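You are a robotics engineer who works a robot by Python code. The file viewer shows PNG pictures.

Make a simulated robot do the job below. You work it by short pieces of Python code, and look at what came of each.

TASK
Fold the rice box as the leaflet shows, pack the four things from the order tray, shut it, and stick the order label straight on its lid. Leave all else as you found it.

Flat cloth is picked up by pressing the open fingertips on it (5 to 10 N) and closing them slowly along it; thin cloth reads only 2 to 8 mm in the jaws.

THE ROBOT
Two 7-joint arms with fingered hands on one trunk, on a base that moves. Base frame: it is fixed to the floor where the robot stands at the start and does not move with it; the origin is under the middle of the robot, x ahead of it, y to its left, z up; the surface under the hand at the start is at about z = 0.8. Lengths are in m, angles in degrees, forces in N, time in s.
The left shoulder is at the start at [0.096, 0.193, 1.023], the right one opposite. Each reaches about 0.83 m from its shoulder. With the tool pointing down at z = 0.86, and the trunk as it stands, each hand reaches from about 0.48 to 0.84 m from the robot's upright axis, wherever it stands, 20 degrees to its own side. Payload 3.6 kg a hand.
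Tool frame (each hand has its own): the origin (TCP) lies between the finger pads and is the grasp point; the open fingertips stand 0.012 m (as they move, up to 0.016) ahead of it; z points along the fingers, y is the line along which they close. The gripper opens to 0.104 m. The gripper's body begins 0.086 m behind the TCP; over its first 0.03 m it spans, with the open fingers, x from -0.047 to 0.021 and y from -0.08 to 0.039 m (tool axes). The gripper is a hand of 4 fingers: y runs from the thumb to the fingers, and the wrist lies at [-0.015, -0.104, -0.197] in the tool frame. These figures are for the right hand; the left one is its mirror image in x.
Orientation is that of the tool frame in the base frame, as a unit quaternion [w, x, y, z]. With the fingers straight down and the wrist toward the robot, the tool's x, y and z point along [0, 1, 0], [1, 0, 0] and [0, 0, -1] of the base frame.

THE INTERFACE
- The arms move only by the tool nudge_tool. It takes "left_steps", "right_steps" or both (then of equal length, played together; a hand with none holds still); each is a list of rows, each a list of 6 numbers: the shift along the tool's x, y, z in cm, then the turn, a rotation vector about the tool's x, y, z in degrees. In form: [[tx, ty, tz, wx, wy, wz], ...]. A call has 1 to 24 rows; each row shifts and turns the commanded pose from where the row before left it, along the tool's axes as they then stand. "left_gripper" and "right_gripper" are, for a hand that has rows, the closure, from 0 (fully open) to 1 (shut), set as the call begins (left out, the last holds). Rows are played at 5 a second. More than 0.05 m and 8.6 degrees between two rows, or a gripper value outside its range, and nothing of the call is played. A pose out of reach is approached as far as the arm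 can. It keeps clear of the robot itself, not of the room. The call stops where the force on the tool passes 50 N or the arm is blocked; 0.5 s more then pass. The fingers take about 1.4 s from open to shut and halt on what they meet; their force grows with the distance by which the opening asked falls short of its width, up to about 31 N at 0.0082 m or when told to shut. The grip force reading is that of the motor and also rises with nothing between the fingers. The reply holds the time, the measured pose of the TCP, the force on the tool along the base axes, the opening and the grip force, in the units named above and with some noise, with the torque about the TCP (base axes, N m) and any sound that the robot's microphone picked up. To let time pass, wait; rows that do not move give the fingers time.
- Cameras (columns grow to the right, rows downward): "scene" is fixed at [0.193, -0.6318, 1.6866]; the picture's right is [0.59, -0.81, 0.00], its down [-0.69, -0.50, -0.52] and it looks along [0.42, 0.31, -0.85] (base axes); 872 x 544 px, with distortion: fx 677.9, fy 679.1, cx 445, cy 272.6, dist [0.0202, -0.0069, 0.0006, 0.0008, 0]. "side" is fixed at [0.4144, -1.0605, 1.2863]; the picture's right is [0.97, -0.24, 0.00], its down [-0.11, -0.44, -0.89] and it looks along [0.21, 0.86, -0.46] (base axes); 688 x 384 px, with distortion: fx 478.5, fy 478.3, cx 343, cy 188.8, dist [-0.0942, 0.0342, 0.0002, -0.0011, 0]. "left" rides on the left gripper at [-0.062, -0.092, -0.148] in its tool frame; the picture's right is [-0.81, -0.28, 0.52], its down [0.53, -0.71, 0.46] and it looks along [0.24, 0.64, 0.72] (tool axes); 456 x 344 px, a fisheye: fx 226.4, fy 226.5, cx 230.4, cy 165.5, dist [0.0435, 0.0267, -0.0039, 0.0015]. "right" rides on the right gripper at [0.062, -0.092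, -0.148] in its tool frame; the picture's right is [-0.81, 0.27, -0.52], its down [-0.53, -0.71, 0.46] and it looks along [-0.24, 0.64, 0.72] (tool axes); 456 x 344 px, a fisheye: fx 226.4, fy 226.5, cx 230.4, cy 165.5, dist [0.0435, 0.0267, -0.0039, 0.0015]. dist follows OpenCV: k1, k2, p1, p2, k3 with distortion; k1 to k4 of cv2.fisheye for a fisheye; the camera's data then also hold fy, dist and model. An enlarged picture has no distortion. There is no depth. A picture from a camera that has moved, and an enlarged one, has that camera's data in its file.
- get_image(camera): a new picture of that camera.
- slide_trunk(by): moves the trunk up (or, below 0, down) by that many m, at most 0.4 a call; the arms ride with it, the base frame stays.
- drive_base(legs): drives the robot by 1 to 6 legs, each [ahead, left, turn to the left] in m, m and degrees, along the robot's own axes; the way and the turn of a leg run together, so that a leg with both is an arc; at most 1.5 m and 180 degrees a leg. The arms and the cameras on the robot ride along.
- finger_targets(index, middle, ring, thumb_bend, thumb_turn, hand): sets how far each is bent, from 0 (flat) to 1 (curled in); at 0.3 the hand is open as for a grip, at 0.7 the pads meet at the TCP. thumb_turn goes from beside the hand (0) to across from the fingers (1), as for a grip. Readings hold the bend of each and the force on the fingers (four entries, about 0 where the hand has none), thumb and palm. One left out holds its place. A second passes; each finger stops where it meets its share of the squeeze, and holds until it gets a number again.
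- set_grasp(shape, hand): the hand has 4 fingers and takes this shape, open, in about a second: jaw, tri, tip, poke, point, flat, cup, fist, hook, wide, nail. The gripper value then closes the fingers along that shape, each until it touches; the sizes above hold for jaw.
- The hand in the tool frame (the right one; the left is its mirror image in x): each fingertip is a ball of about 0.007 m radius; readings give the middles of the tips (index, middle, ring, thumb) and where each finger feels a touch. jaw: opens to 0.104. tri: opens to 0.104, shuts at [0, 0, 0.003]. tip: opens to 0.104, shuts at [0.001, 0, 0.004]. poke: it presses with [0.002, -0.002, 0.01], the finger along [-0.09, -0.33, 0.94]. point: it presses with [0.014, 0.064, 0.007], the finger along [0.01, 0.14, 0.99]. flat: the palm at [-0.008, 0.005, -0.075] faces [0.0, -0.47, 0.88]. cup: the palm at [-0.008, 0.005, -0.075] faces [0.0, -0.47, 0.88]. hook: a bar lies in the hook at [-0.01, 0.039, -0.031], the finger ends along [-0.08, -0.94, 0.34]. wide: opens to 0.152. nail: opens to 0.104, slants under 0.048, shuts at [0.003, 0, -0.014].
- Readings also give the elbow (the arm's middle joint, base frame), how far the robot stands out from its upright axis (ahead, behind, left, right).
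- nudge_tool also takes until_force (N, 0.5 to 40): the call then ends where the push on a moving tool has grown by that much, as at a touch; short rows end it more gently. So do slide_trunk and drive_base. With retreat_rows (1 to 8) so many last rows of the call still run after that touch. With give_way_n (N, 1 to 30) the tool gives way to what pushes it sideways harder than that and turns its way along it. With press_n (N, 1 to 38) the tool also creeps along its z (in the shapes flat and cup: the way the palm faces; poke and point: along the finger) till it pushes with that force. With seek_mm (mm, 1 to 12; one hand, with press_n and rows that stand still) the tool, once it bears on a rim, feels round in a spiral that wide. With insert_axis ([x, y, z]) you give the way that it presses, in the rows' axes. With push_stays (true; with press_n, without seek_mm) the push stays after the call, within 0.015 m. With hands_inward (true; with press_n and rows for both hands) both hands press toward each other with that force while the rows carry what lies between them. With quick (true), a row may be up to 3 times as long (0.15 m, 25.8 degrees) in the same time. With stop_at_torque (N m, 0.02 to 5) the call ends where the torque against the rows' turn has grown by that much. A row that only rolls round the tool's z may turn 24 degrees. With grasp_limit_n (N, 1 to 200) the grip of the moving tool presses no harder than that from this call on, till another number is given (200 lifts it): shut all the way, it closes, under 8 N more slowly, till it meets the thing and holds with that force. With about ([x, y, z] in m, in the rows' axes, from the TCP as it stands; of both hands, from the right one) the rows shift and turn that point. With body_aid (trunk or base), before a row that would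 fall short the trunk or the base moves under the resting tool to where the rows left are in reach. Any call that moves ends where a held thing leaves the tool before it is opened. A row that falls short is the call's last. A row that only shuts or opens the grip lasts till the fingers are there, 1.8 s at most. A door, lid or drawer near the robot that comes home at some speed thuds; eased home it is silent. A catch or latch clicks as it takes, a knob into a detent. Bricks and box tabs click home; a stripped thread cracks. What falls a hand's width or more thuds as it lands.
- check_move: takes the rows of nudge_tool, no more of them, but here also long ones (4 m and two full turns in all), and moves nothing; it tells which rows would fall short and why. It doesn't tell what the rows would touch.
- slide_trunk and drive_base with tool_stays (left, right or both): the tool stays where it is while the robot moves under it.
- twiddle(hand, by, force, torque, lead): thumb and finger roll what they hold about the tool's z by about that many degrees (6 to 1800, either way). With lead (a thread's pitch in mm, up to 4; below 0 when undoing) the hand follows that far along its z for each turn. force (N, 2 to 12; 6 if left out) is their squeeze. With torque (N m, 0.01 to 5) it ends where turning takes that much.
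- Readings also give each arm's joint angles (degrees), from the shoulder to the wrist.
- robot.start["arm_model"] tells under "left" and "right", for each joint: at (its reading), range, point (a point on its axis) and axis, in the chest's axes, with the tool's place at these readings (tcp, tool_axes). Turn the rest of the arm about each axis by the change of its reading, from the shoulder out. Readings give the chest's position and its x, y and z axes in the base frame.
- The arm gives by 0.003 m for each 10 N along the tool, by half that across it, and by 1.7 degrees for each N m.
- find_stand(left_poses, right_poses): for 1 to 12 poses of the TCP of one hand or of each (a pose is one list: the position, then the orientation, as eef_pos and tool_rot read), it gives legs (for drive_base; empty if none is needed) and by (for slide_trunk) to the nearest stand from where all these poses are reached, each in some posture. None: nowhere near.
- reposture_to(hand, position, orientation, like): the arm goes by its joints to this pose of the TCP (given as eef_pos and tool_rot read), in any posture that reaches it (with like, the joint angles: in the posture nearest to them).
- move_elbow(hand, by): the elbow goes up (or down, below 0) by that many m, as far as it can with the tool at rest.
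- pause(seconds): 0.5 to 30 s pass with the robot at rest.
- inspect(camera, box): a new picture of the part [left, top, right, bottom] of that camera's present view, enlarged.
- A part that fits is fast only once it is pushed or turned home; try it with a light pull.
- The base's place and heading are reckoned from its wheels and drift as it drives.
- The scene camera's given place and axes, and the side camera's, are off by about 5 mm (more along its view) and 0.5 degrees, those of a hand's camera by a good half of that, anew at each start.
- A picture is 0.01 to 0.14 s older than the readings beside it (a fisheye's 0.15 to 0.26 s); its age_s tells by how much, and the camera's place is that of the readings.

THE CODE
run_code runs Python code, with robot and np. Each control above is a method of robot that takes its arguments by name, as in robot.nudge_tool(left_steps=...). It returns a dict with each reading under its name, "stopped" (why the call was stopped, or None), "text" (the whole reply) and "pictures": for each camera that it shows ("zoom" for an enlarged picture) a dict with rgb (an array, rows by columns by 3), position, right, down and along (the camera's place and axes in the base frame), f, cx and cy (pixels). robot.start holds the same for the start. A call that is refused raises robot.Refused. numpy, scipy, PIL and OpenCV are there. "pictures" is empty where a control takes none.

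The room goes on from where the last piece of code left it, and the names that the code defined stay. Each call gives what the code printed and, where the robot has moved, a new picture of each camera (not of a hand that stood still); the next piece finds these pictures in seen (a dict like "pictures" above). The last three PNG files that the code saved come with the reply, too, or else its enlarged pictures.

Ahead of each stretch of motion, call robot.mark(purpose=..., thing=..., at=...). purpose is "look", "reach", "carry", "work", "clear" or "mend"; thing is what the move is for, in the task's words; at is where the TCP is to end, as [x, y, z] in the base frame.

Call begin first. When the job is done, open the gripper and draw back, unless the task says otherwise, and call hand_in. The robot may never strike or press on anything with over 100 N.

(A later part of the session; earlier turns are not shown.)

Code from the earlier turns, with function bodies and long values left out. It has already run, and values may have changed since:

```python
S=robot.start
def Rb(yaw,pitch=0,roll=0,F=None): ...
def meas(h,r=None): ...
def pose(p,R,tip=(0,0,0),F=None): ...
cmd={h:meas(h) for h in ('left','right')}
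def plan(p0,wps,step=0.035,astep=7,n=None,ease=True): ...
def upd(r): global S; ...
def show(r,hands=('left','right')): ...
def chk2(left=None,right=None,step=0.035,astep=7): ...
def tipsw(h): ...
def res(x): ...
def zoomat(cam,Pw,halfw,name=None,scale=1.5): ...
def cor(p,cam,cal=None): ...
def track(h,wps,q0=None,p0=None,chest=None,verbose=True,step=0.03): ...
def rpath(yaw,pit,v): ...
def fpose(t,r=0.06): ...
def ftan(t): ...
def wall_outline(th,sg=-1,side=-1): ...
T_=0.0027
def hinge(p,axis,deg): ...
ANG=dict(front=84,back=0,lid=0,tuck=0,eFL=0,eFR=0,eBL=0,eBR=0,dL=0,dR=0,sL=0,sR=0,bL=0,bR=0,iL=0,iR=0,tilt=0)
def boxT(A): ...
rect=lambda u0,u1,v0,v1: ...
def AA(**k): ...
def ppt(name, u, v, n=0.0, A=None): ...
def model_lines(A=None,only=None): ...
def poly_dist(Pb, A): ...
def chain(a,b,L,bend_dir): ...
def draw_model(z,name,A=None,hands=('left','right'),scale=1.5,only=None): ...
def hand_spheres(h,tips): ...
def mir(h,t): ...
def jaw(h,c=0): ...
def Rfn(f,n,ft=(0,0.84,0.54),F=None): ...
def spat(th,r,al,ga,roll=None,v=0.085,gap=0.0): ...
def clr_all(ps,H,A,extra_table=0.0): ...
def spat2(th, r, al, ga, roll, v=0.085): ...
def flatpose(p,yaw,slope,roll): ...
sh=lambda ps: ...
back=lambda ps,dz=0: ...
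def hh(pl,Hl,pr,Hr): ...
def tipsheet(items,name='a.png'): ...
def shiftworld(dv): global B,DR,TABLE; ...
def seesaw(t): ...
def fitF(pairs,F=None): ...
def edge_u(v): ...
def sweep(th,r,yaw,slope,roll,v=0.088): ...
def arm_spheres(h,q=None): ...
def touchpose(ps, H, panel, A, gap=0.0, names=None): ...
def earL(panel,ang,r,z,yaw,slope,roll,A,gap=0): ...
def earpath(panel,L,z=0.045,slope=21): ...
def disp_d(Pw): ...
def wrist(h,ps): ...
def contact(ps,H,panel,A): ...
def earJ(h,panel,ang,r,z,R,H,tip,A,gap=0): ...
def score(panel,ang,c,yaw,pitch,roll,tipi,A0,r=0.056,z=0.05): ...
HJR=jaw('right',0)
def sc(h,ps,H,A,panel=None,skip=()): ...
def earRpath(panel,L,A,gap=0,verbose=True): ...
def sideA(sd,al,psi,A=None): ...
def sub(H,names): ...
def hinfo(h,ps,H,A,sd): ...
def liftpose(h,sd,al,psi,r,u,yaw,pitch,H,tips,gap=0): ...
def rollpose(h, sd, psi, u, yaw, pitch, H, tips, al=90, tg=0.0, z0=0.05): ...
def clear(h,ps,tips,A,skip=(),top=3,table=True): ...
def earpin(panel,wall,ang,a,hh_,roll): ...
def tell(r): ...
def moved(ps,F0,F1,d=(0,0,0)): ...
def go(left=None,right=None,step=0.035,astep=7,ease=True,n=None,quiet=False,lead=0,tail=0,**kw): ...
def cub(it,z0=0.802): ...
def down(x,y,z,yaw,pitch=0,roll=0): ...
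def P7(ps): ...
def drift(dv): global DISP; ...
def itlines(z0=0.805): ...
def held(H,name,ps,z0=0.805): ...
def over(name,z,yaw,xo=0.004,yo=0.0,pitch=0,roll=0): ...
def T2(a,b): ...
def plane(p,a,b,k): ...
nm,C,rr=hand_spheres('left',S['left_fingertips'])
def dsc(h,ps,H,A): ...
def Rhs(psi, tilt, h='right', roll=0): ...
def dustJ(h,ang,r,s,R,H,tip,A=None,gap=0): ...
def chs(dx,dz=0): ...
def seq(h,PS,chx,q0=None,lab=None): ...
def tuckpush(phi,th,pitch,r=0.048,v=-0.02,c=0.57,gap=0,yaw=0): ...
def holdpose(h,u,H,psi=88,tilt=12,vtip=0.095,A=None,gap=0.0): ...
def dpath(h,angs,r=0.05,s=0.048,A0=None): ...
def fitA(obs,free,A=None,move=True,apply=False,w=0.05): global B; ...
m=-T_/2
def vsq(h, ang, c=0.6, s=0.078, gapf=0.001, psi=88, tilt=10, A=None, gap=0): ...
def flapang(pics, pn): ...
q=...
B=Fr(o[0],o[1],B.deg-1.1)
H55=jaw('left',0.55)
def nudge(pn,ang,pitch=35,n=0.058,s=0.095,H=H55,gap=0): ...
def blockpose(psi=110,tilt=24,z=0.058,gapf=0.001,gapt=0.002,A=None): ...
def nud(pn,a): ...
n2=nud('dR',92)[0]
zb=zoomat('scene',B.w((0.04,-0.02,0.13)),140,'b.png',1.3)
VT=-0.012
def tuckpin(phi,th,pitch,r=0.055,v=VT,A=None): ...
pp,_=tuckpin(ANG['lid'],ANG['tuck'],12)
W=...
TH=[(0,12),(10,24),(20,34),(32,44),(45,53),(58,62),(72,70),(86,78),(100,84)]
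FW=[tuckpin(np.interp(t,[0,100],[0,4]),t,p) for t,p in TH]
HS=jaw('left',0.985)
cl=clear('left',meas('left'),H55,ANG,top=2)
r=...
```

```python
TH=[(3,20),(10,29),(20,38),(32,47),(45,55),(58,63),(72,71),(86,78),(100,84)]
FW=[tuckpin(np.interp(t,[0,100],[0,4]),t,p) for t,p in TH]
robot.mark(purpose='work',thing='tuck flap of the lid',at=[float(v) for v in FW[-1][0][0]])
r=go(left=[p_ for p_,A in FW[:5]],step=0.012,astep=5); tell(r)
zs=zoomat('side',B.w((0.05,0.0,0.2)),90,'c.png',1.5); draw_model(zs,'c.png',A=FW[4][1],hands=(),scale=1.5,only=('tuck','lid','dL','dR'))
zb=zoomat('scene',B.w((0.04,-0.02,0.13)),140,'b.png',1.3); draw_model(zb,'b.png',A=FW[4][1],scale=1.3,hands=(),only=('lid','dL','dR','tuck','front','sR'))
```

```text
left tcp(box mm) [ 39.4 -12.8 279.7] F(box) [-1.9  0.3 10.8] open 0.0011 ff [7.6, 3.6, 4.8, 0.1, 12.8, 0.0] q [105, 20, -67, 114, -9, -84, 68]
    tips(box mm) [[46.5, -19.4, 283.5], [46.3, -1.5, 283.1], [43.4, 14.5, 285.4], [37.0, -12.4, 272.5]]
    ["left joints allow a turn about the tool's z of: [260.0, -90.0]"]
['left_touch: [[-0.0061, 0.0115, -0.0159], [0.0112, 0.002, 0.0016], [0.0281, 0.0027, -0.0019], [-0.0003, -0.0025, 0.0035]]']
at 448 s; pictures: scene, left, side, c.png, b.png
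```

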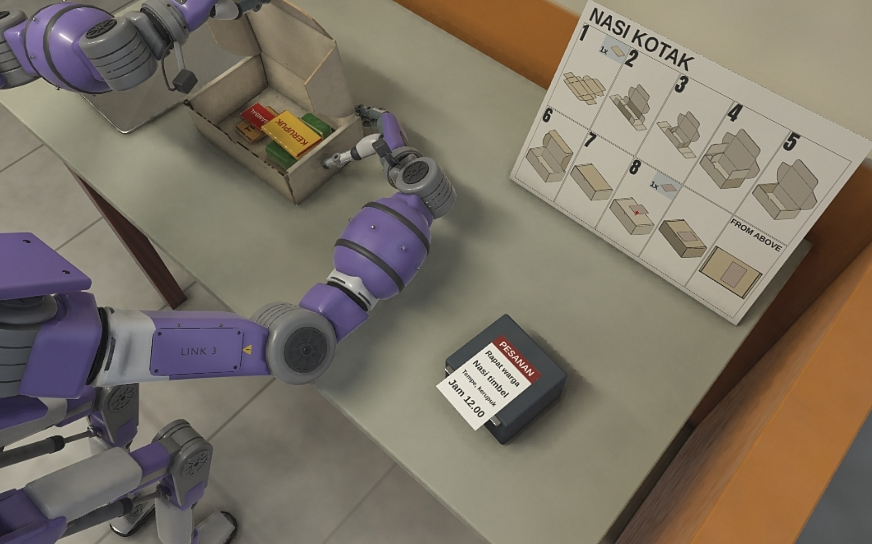

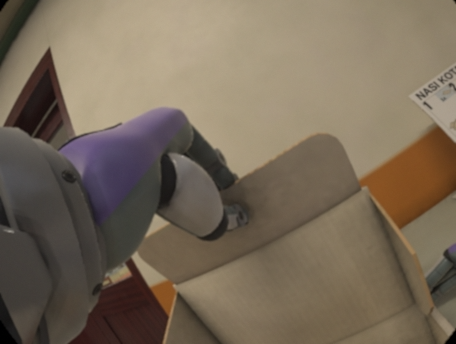

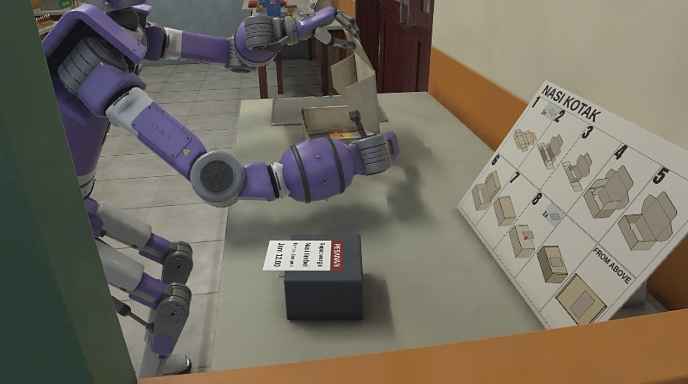

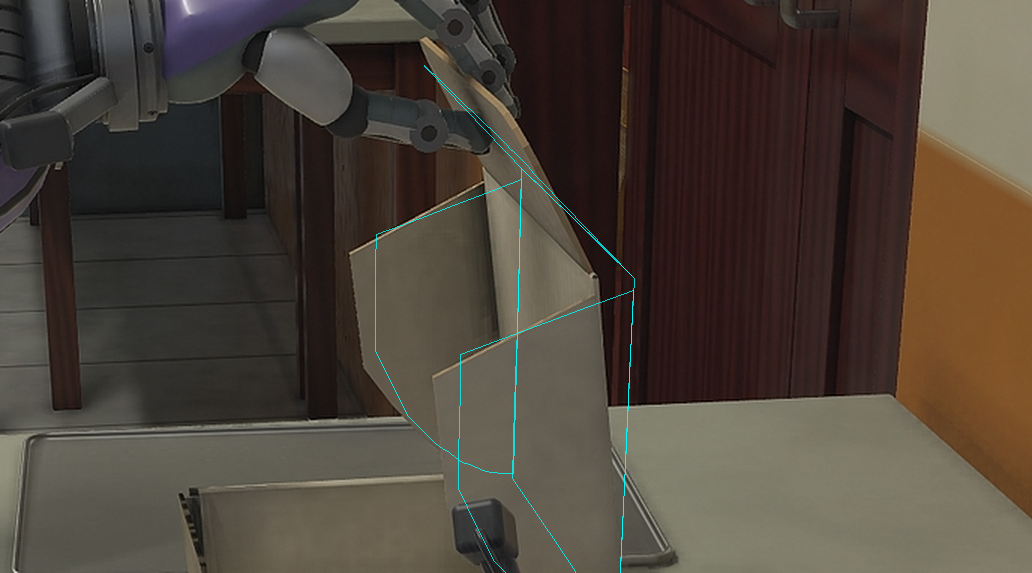

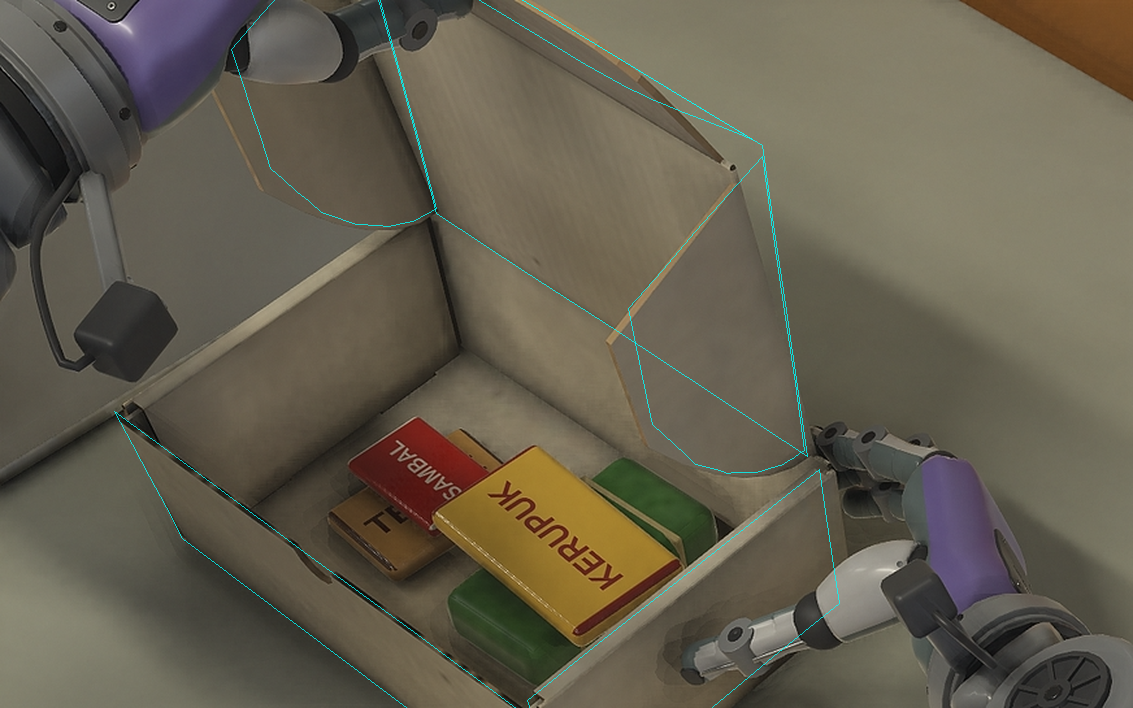

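```python
print([k for k in S if k.startswith('left')])
zs=zoomat('side',B.w((0.05,0.0,0.2)),90,'c.png',1.5)
zl=zoomat('left',B.w((0.05,-0.02,0.22)),150,'a.png',1.5)
def moments(A,h='left'):
    P,R=meas(h); F=-np.array(S[h+'_ft_force'])@B.R; T=-np.array(S[h+'_ft_torque'])@B.R; p=B.b(P)
    out={}
    for nm_,q in(('tuck',ppt('lid',0.308,0,0,A)),('lid',ppt('lid',0.156,0,0,A))):
        out[nm_]=round(float(-(np.cross(p-q,F)+T)[1]),3)
    print('force on box',F.round(1),'torque',T.round(3),'folding moments',out)
obs=[(zb,(731,166),1.3,'lid',0.308,-0.112,m),(zb,(610,343),1.3,'dR',0.279,-0.181,m),(zb,(645,457),1.3,'dR',0.223,-0.181,m),(zb,(464,352),1.3,'base',0.079,0.114,0),(zb,(262,189),1.3,'dL',0.223,0.181,m),(zb,(181,535),1.3,'base',-0.0805,0.1235,-T_),
(zs,(595,275),1.5,'lid',0.308,-0.112,m),(zs,(434,377),1.5,'dR',0.279,-0.181,m),(zs,(350,254),1.5,'dL',0.279,0.181,m),(zs,(364,369),1.5,'dL',0.223,0.181,m),(zs,(425,38),1.5,'tuck',0.381,0.088,m),(zs,(501,102),1.5,'tuck',0.381,-0.088,m)]
A=fitA(obs,['back','lid','dL','dR','tuck'],AA(lid=8,tuck=23),w=0.3)
moments(A)
nm,q=contact(meas('left'),hand_spheres('left',S['left_fingertips']),'tuck',A); print(nm,q)
T=boxT(A)['tuck']; print((np.c_[B.b(tipsw('left')),np.ones(4)]@np.linalg.inv(T).T)[:,:3].round(4))
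```

```text
['left_eef_pos', 'left_tool_rot', 'left_ft_force', 'left_torque', 'left_opening', 'left_finger_force', 'left_shape', 'left_bend', 'left_finger forces', 'left_fingertips', 'left_joint angles', 'left_elbow', "left joints allow a turn about the tool's z of", 'left_touch', 'left_mean force', 'left_still pressing with']
{'back': 87.9, 'lid': 7.8, 'dL': 92.2, 'dR': 89.0, 'tuck': 23.1, 'du': 1.0, 'dv': 1.9, 'yaw': -0.1} res mm [0.5 1.4 1.9 2.5 0.9 2.1 2.2 1.4 0.6 0.8 0.6 1.6]
Traceback (most recent call last):
  File "code201", line 14, in <module>
    moments(A)
    ~~~~~~~^^^
  File "code201", line 6, in moments
    P,R=meas(h); F=-np.array(S[h+'_ft_force'])@B.R; T=-np.array(S[h+'_ft_torque'])@B.R; p=B.b(P)
                                                                ~^^^^^^^^^^^^^^^^
KeyError: 'left_ft_torque'
at 450 s; pictures: c.png, a.png
```

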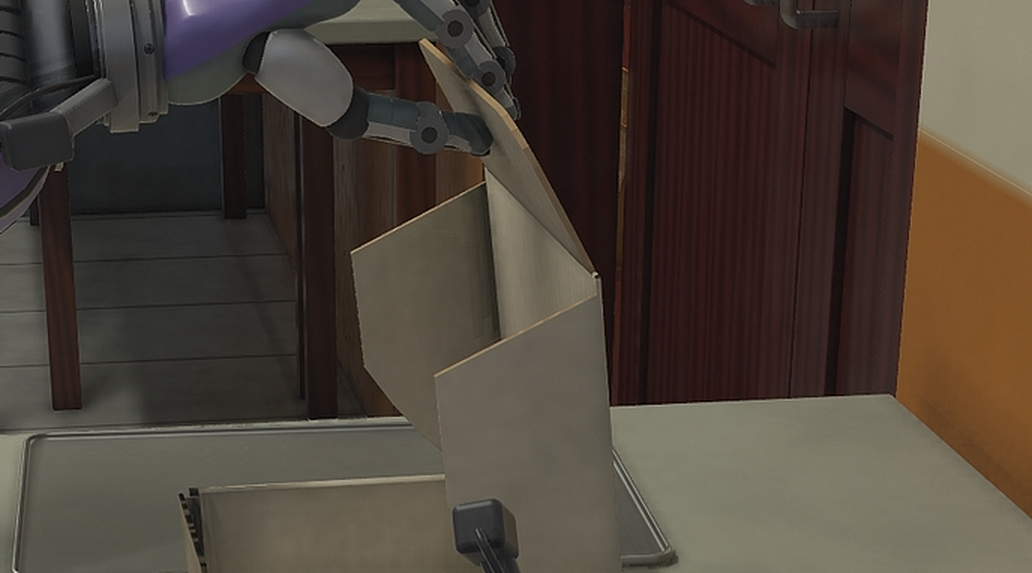

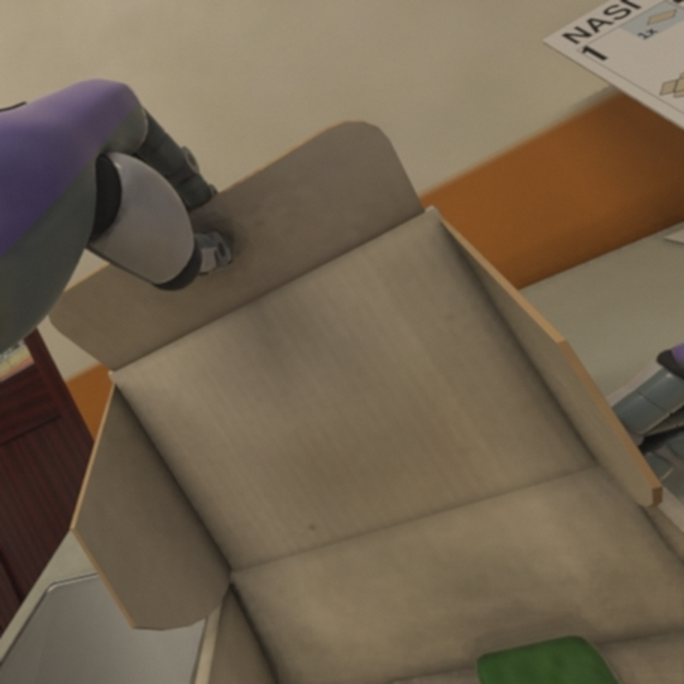

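```python
def moments(A,h='left'):
    P,R=meas(h); F=-np.array(S[h+'_ft_force'])@B.R; T=-np.array(S[h+'_torque'])@B.R; p=B.b(P)
    out={}
    for nm_,q in(('tuck',ppt('lid',0.308,0,0,A)),('lid',ppt('lid',0.156,0,0,A))):
        out[nm_]=round(float(-(np.cross(p-q,F)+T)[1]),3)
    print('force on box',F.round(1),'torque',T.round(3),'folding moments',out)
def ontuck(A):
    T=boxT(A)['tuck']; q=(np.c_[B.b(tipsw('left')),np.ones(4)]@np.linalg.inv(T).T)[:,:3]; q[:,0]-=0.308; print('tips on tuck r,v,n',(q*1000).round(1).tolist())
for i in range(3):
    r=upd(robot.get_image(camera='left')); moments(A)
ontuck(A); print(r['text'][:1500])
P,R=meas('left'); print('pitch',np.degrees(np.arctan2(*(B.R.T@R[:,2])[[0,2]]*[1,-1])))
```

```text
force on box [  1.9  -0.3 -10.8] torque [-0.068 -0.165  0.12 ] folding moments {'tuck': 0.366, 'lid': 0.239}
force on box [  1.9  -0.3 -10.8] torque [-0.068 -0.165  0.12 ] folding moments {'tuck': 0.366, 'lid': 0.239}
force on box [  1.9  -0.3 -10.8] torque [-0.068 -0.165  0.12 ] folding moments {'tuck': 0.366, 'lid': 0.239}
tips on tuck r,v,n [[55.8, -19.4, -4.9], [55.6, -1.5, -4.5], [59.0, 14.5, -3.1], [50.8, -12.4, 8.7]]
taken
pitch 55.294479198522296
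at 452 s; pictures: none, as the robot has not moved
```

```python
FW2=[tuckpin(phi,t,p) for phi,t,p in((2,56,66),(2.5,66,73),(3,76,79))]
r=go(left=[p_ for p_,A in FW2],step=0.008,astep=4,tail=3); tell(r); print(S['left_mean force'])
A=FW2[-1][1]; moments(A)
zs=zoomat('side',B.w((0.05,0.0,0.2)),90,'c.png',1.5); draw_model(zs,'c.png',A=A,hands=(),scale=1.5,only=('tuck','lid','dL','dR'))
zb=zoomat('scene',B.w((0.04,-0.02,0.15)),140,'b.png',1.3)
```

```text
left tcp(box mm) [ 21.9 -13.1 247.9] F(box) [-2.   1.   5.1] open 0.0018 ff [5.8, 4.2, 3.1, 0.1, 8.4, 0.1] q [95, 24, -79, 113, -50, -77, 86]
    tips(box mm) [[27.0, -18.6, 252.4], [24.9, -1.8, 251.5], [22.0, 14.8, 254.3], [22.7, -14.4, 240.0]]
    ["left joints allow a turn about the tool's z of: [120.0, -140.0]"]
['left_touch: [[-0.0058, 0.0005, 0.0028], [0.0112, 0.0007, 0.0022], [0.0283, 0.001, -0.0025], [-0.0014, -0.0027, 0.0023]]']
[-1.7, 0.77, 5.24]
force on box [ 2.  -1.  -5.1] torque [-0.103  0.033  0.03 ] folding moments {'tuck': 0.235, 'lid': -0.057}
at 458 s; pictures: scene, left, side, c.png, b.png
```

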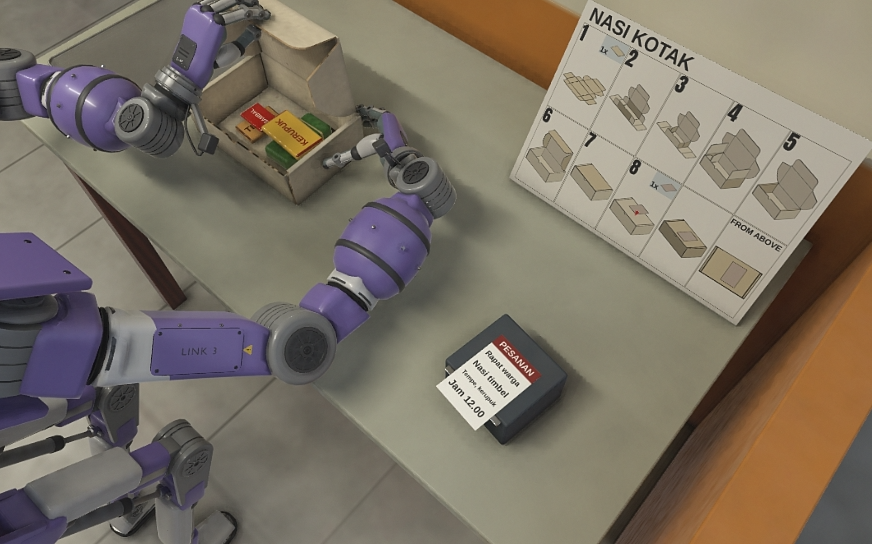

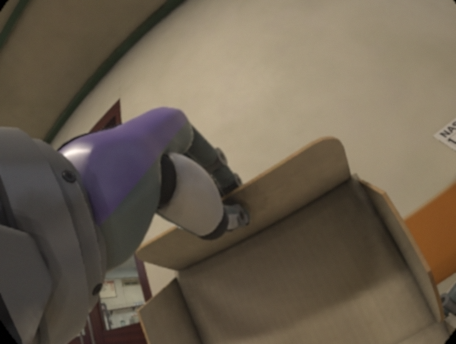

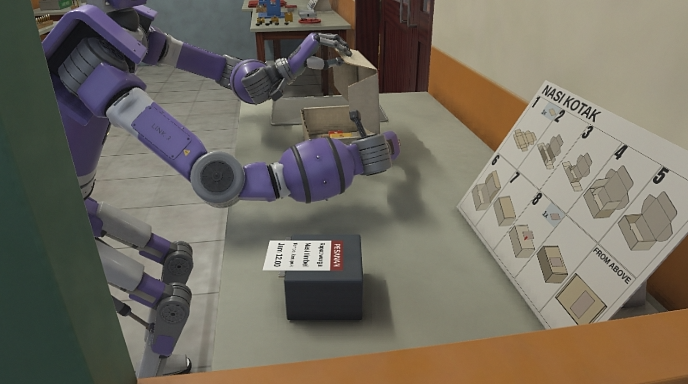

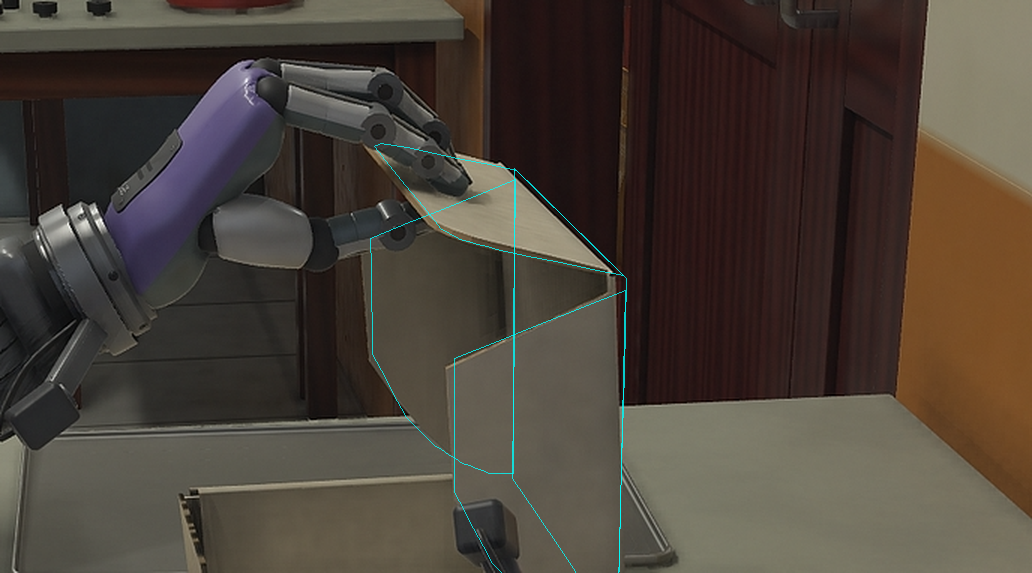

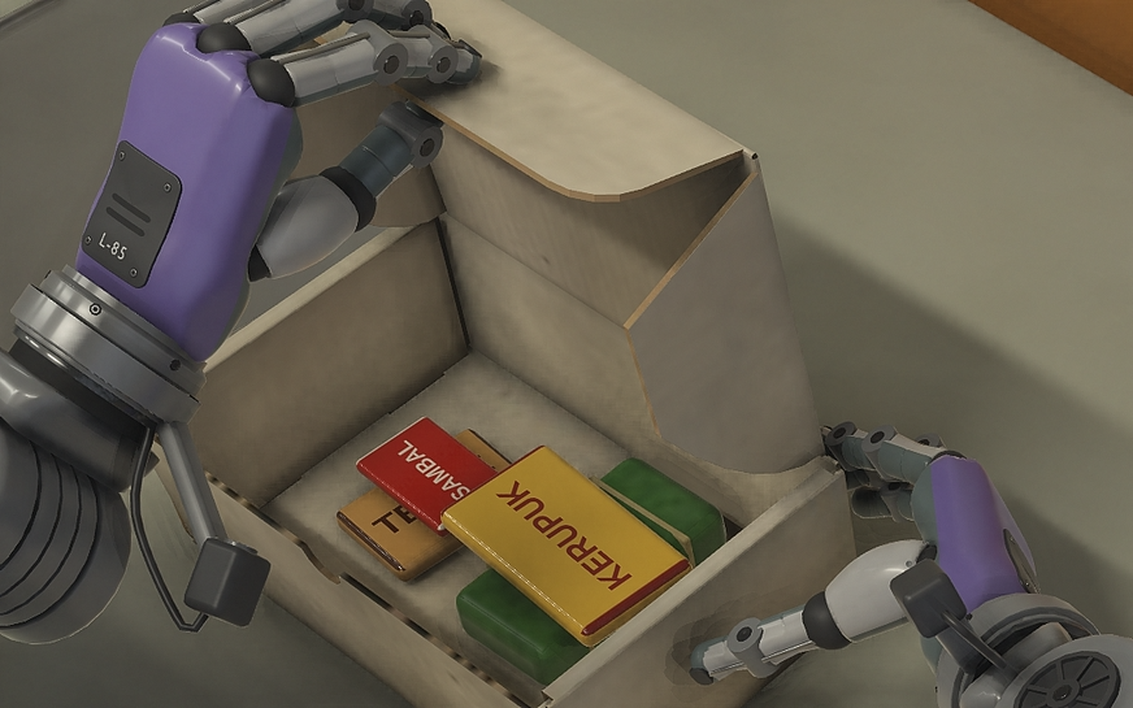

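```python
zs=zoomat('side',B.w((0.05,0.0,0.2)),90,None,1.5)
obs=[(zb,(753,156),1.3,'lid',0.308,-0.112,m),(zb,(627,327),1.3,'dR',0.279,-0.181,m),(zb,(659,441),1.3,'dR',0.223,-0.181,m),(zb,(473,351),1.3,'base',0.079,0.114,0),(zb,(855,560),1.3,'base',0.0805,-0.1235,-T_),(zb,(565,190),1.3,'tuck',0.381,-0.088,m),
(zs,(611,273),1.5,'lid',0.308,-0.112,m),(zs,(500,165),1.5,'lid',0.308,0.112,m),(zs,(447,368),1.5,'dR',0.279,-0.181,m),(zs,(371,361),1.5,'dL',0.223,0.181,m),(zs,(426,221),1.5,'tuck',0.381,-0.088,m),(zs,(180,496),1.5,'front',-0.157,0.121,m)]
obs.pop(4)
A=fitA(obs,['back','lid','dR','tuck'],AA(lid=6,tuck=68),w=0.2,apply=True); ANG.update(A); ontuck(ANG); moments(ANG)
print(clear('right',meas('right'),HJR,ANG,top=3))
```

```text
{'back': 87.4, 'lid': 6.3, 'dR': 92.9, 'tuck': 71.4, 'du': 1.5, 'dv': -1.2, 'yaw': 0.6} res mm [1.4 1.  0.9 1.4 4.2 3.6 2.3 0.8 2.4 2.1 3. ]
tips on tuck r,v,n [[51.2, -17.7, -5.5], [52.8, -0.8, -4.1], [56.2, 15.7, -6.2], [52.1, -13.5, 7.6]]
force on box [ 2.  -1.  -5.1] torque [-0.102  0.034  0.03 ] folding moments {'tuck': 0.201, 'lid': -0.047}
[(4, 'back', 'idx3'), (6, 'sR', 'th3'), (9, 'eFR', 'th3')]
at 460 s; pictures: 876_zoom.png
```

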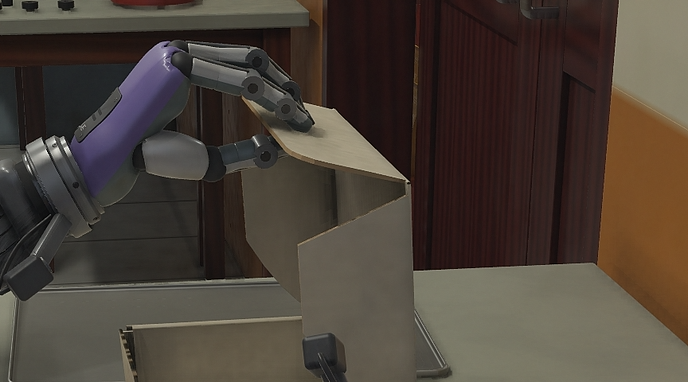

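```python
FW3=[tuckpin(phi,t,p,r=0.053) for phi,t,p in((8,84,83),(10,93,87),(13,101,90))]
for p_,A in FW3: print((B.b(p_[0])*1000).round(),clear('left',p_,HS,A,top=3))
r=go(left=[p_ for p_,A in FW3],step=0.008,astep=4,tail=3); tell(r); print(S['left_mean force'])
A=FW3[-1][1]; moments(A)
zs=zoomat('side',B.w((0.03,0.0,0.17)),90,'c.png',1.5)
zb=zoomat('scene',B.w((0.02,-0.04,0.13)),140,'b.png',1.3)
zr=zoomat('right',B.w((0.02,-0.1,0.15)),150,'a.png',1.5)
```

```text
[ 12. -12. 233.] [(-1, 'tuck', 'mid3'), (45, 'lid', 'mid3'), (82, 'front', 'cam')]
[  8. -12. 222.] [(-1, 'tuck', 'mid3'), (44, 'lid', 'mid3'), (66, 'front', 'cam')]
[  2. -12. 211.] [(-3, 'tuck', 'th3'), (43, 'lid', 'mid3'), (53, 'front', 'cuff')]
left tcp(box mm) [ -0.8 -11.3 213.8] F(box) [-1.9  2.1  7.2] open 0.0024 ff [7.3, 8.9, 0.4, 0.0, 9.5, 0.1] q [89, 23, -85, 106, -71, -81, 97]
    tips(box mm) [[2.7, -17.4, 220.0], [1.8, -0.6, 220.0], [-2.5, 15.0, 220.3], [1.3, -11.2, 205.5]]
    ["left joints allow a turn about the tool's z of: [290.0, -140.0]"]
['left_touch: [[-0.0057, 0.0003, 0.0055], [0.014, 0.0015, 0.008], [0.0253, -0.0005, 0.0012], [0.0003, -0.0045, -0.0007]]']
[-1.27, 2.49, 7.19]
force on box [ 1.9 -2.1 -7.2] torque [-0.06   0.167 -0.06 ] folding moments {'tuck': 0.265, 'lid': 0.174}
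at 465 s; pictures: scene, left, side, c.png, b.png, a.png
```

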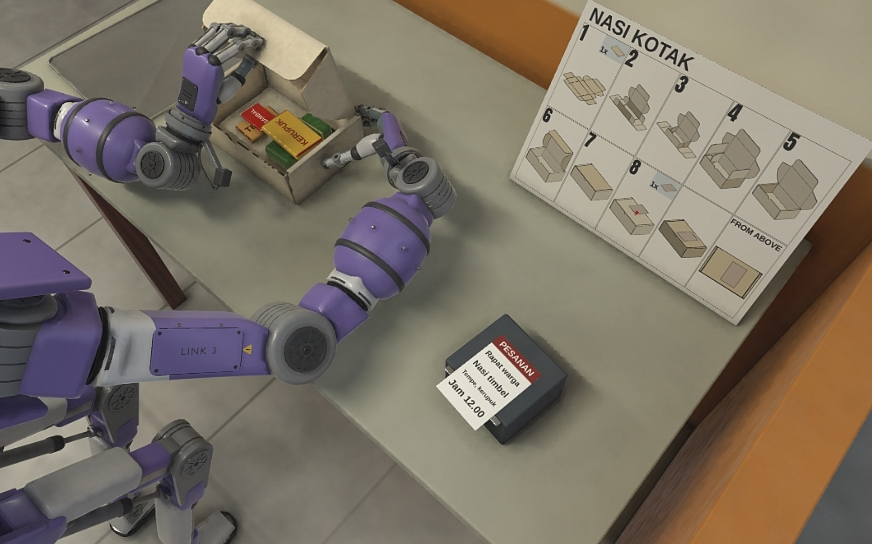

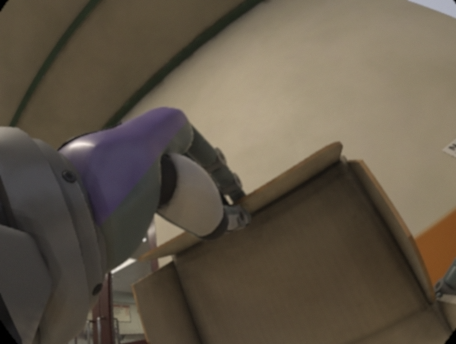

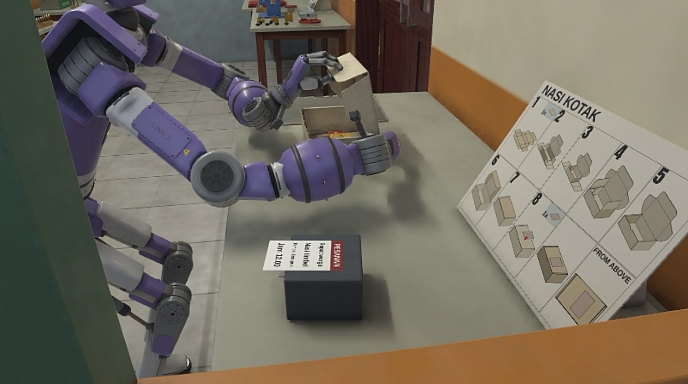

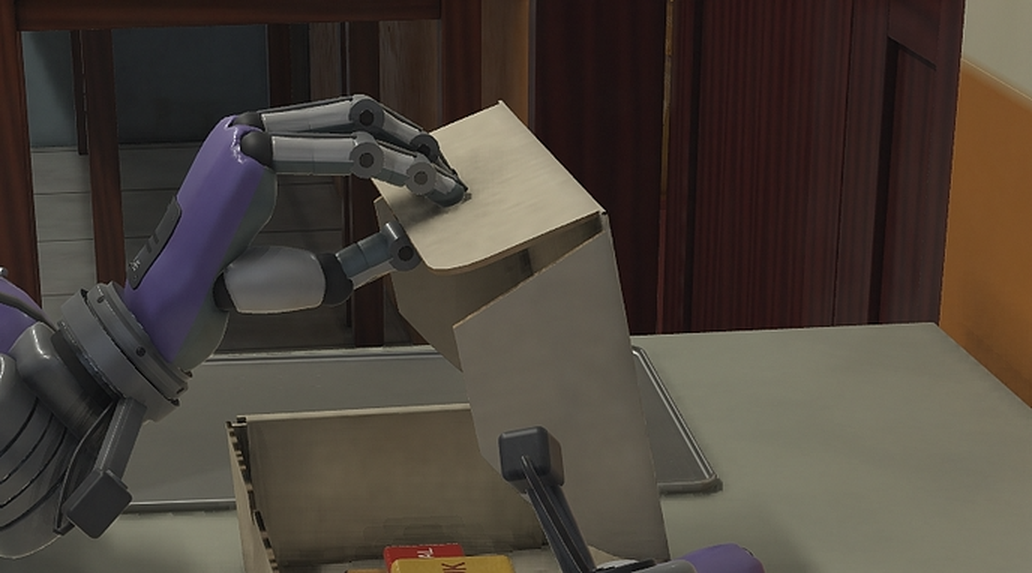

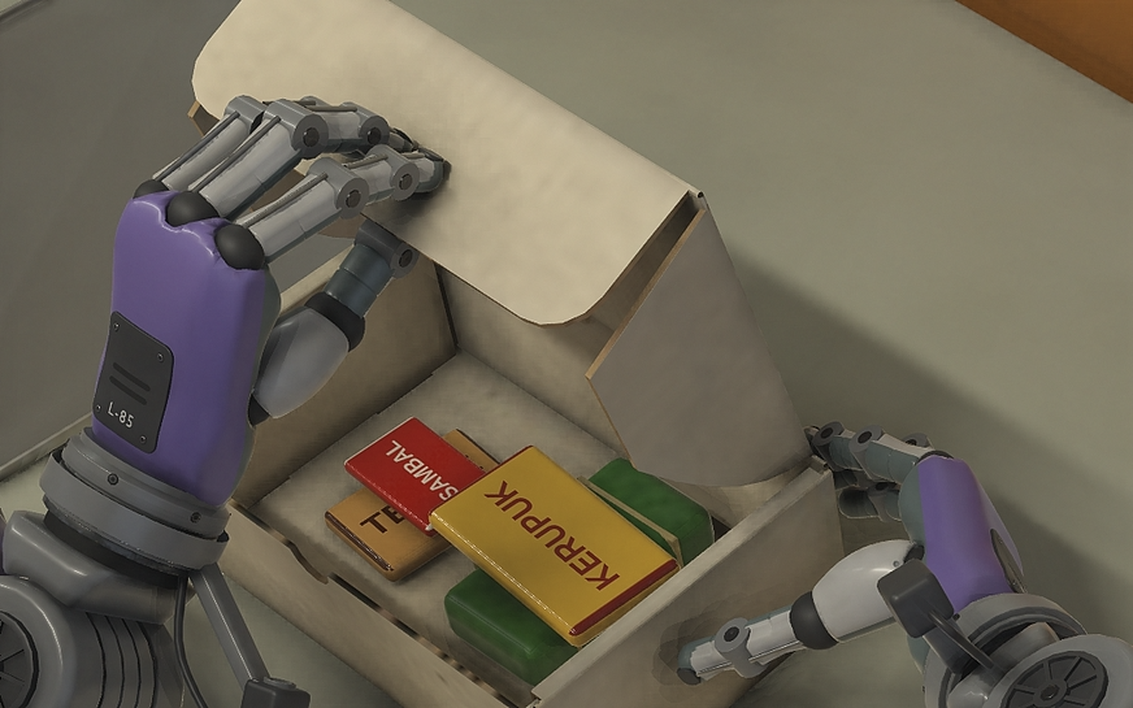

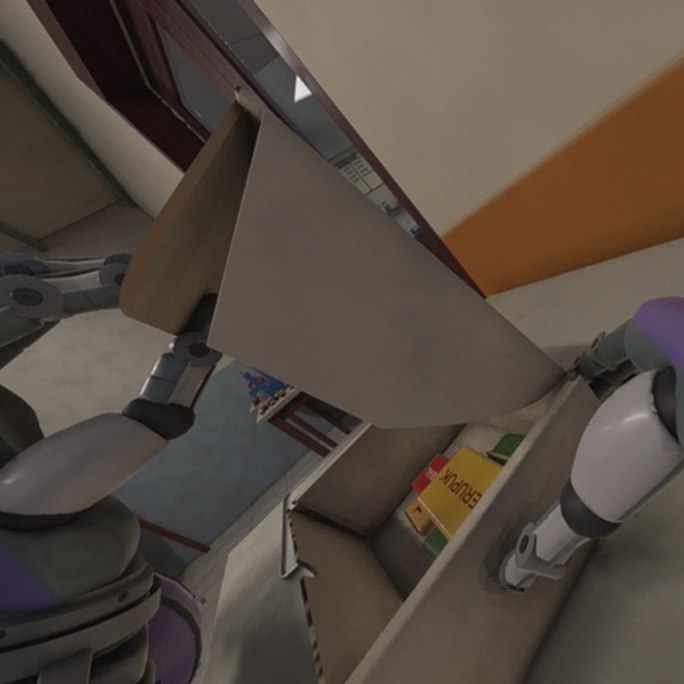

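```python
obs=[(zb,(701,194),1.3,'lid',0.308,-0.112,m),(zb,(589,378),1.3,'dR',0.279,-0.181,m),(zb,(461,352),1.3,'base',0.079,0.114,0),(zb,(517,313),1.3,'tuck',0.381,-0.088,-T_),(zb,(603,296),1.3,'tuck',0.362,-0.107,-T_),(zb,(531,700),1.3,'front',-0.157,-0.121,m),
(zs,(604,213),1.5,'lid',0.308,-0.112,m),(zs,(501,102),1.5,'lid',0.308,0.112,m),(zs,(453,326),1.5,'dR',0.279,-0.181,m),(zs,(482,456),1.5,'dR',0.223,-0.181,m),(zs,(470,266),1.5,'tuck',0.362,-0.107,m),(zs,(227,425),1.5,'front',-0.157,0.121,m),(zs,(376,201),1.5,'dL',0.279,0.181,m),
(zr,(238,92),1.5,'lid',0.308,-0.112,m),(zr,(208,345),1.5,'dR',0.279,-0.181,m),(zr,(385,428),1.5,'dR',0.223,-0.181,m)]
A=fitA(obs,['back','lid','dR','dL','tuck','front'],AA(lid=15,tuck=95),w=0.2,apply=True); ANG.update(A); ontuck(ANG); moments(ANG); print(B.o,B.deg)
draw_model(zb,'b.png',scale=1.3,hands=(),only=('lid','dL','dR','tuck','front','sR'))
print(clear('right',meas('right'),HJR,ANG,top=3)); print(S['left_bend'])
```

```text
{'back': 88.0, 'lid': 13.7, 'dR': 91.9, 'dL': 98.0, 'tuck': 96.8, 'front': 89.1, 'du': -0.5, 'dv': 0.3, 'yaw': 0.3} res mm [0.2 1.2 0.4 1.9 4.8 1.9 2.4 2.2 1.3 1.5 3.5 4.1 3.4 4.2 2.8 2.7]
tips on tuck r,v,n [[47.9, -17.7, -4.3], [48.7, -0.9, -4.7], [52.6, 14.7, -6.2], [53.8, -11.5, 8.9]]
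force on box [ 1.9 -2.1 -7.2] torque [-0.059  0.167 -0.06 ] folding moments {'tuck': 0.23, 'lid': 0.166}
[0.68895503 0.07485273 0.8       ] -3.1321269408408847
[(4, 'back', 'idx3'), (6, 'sR', 'th3'), (9, 'eFR', 'th3')]
[0.71, 0.71, 0.71, 0.69, 1.0]
at 465 s; pictures: b.png
```

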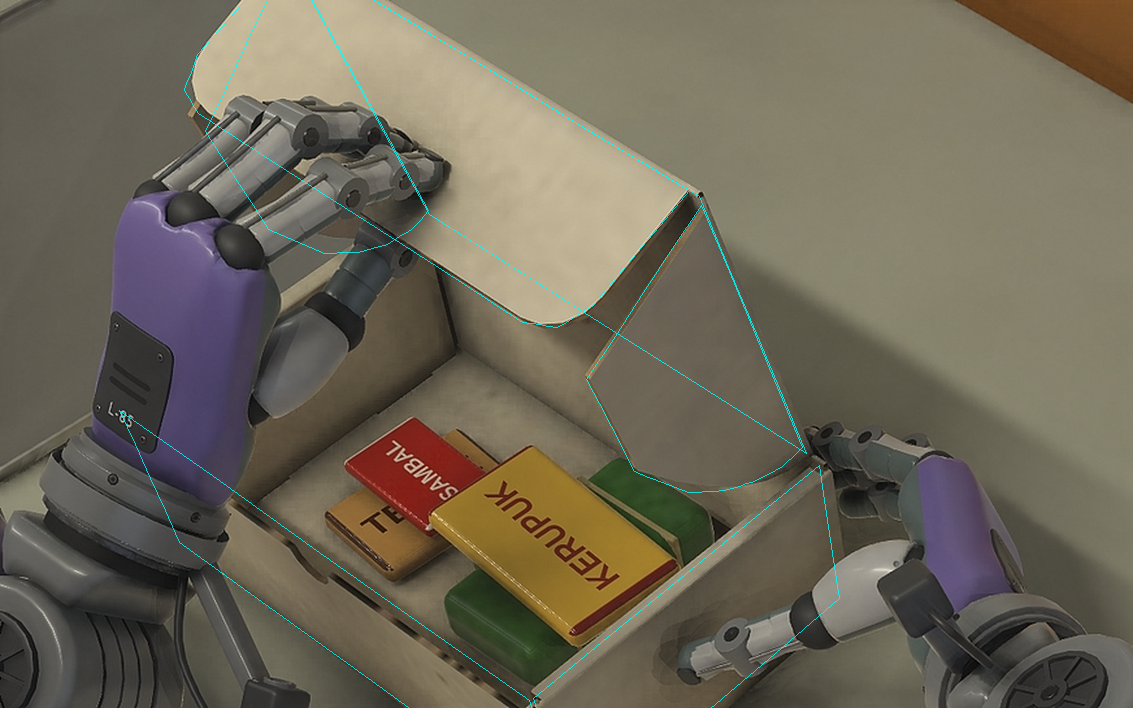

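```python
ANG.update(dL=90.5,dR=91,front=87)
pb=blockpose(gapf=0.0015,gapt=0.0025)
print((B.b(pb[0])*1000).round(1),(B.b(cmd['right'][0])*1000).round(1))
robot.mark(purpose='work',thing='lid of the rice box',at=[float(v) for v in B.w((-0.08,VT,0.095))])
r=upd(robot.finger_targets(thumb_bend=0.41,hand='left')); show(r,['left']); tell(r); print(S['left_fingertips'],S['left_bend'])
r=go(right=[pb],n=2,tail=1); tell(r)
zs=zoomat('side',B.w((0.03,0.0,0.17)),90,'c.png',1.5)
zb=zoomat('scene',B.w((0.02,-0.04,0.13)),140,'b.png',1.3); draw_model(zb,'b.png',scale=1.3,hands=(),only=('lid','dR','tuck','front','sR'))
```

```text
[  38.8 -116.    58.4] [  42.9 -120.3   58.3]
left tcp(box mm) [ -0.6 -12.6 211.5] F(box) [0.3 1.5 2.8] open 0.0391 ff [1.1, 1.1, 0.2, 0.0, 0.0, 0.0] q [89, 23, -85, 106, -70, -81, 97]
    tips(box mm) [[3.8, -18.7, 219.2], [2.8, -1.0, 220.4], [-1.3, 13.9, 218.6], [2.8, -8.0, 166.8]]
['left_touch: [[-0.0065, 0.0037, 0.0059], [0.0119, 0.0033, 0.0068], -, -]']
[[-0.0061, 0.0077, 0.0045], [0.0116, 0.0089, 0.0034], [0.0265, 0.0071, -0.0008], [0.0046, -0.0447, 0.0029]] [0.69, 0.69, 0.71, 0.44, 1.0]
right tcp(box mm) [  38.9 -116.2   56.3] F(box) [ 1.1 -0.  -0.1] open 0.0953 ff [0.0, 0.0, 0.1, 0.0, 0.0, 0.1] q [76, 30, -21, 64, 102, -68, 4]
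    tips(box mm) [[92.0, -91.9, 60.3], [94.3, -97.0, 44.7], [98.6, -105.8, 31.2], [-17.7, -136.2, 55.6]]
    ["right joints allow a turn about the tool's z of: [100.0, -40.0]"]
['left_touch: [[-0.0054, 0.0025, 0.0063], [0.0121, 0.003, 0.007], -, -]']
at 468 s; pictures: scene, right, left, side, c.png, b.png
```

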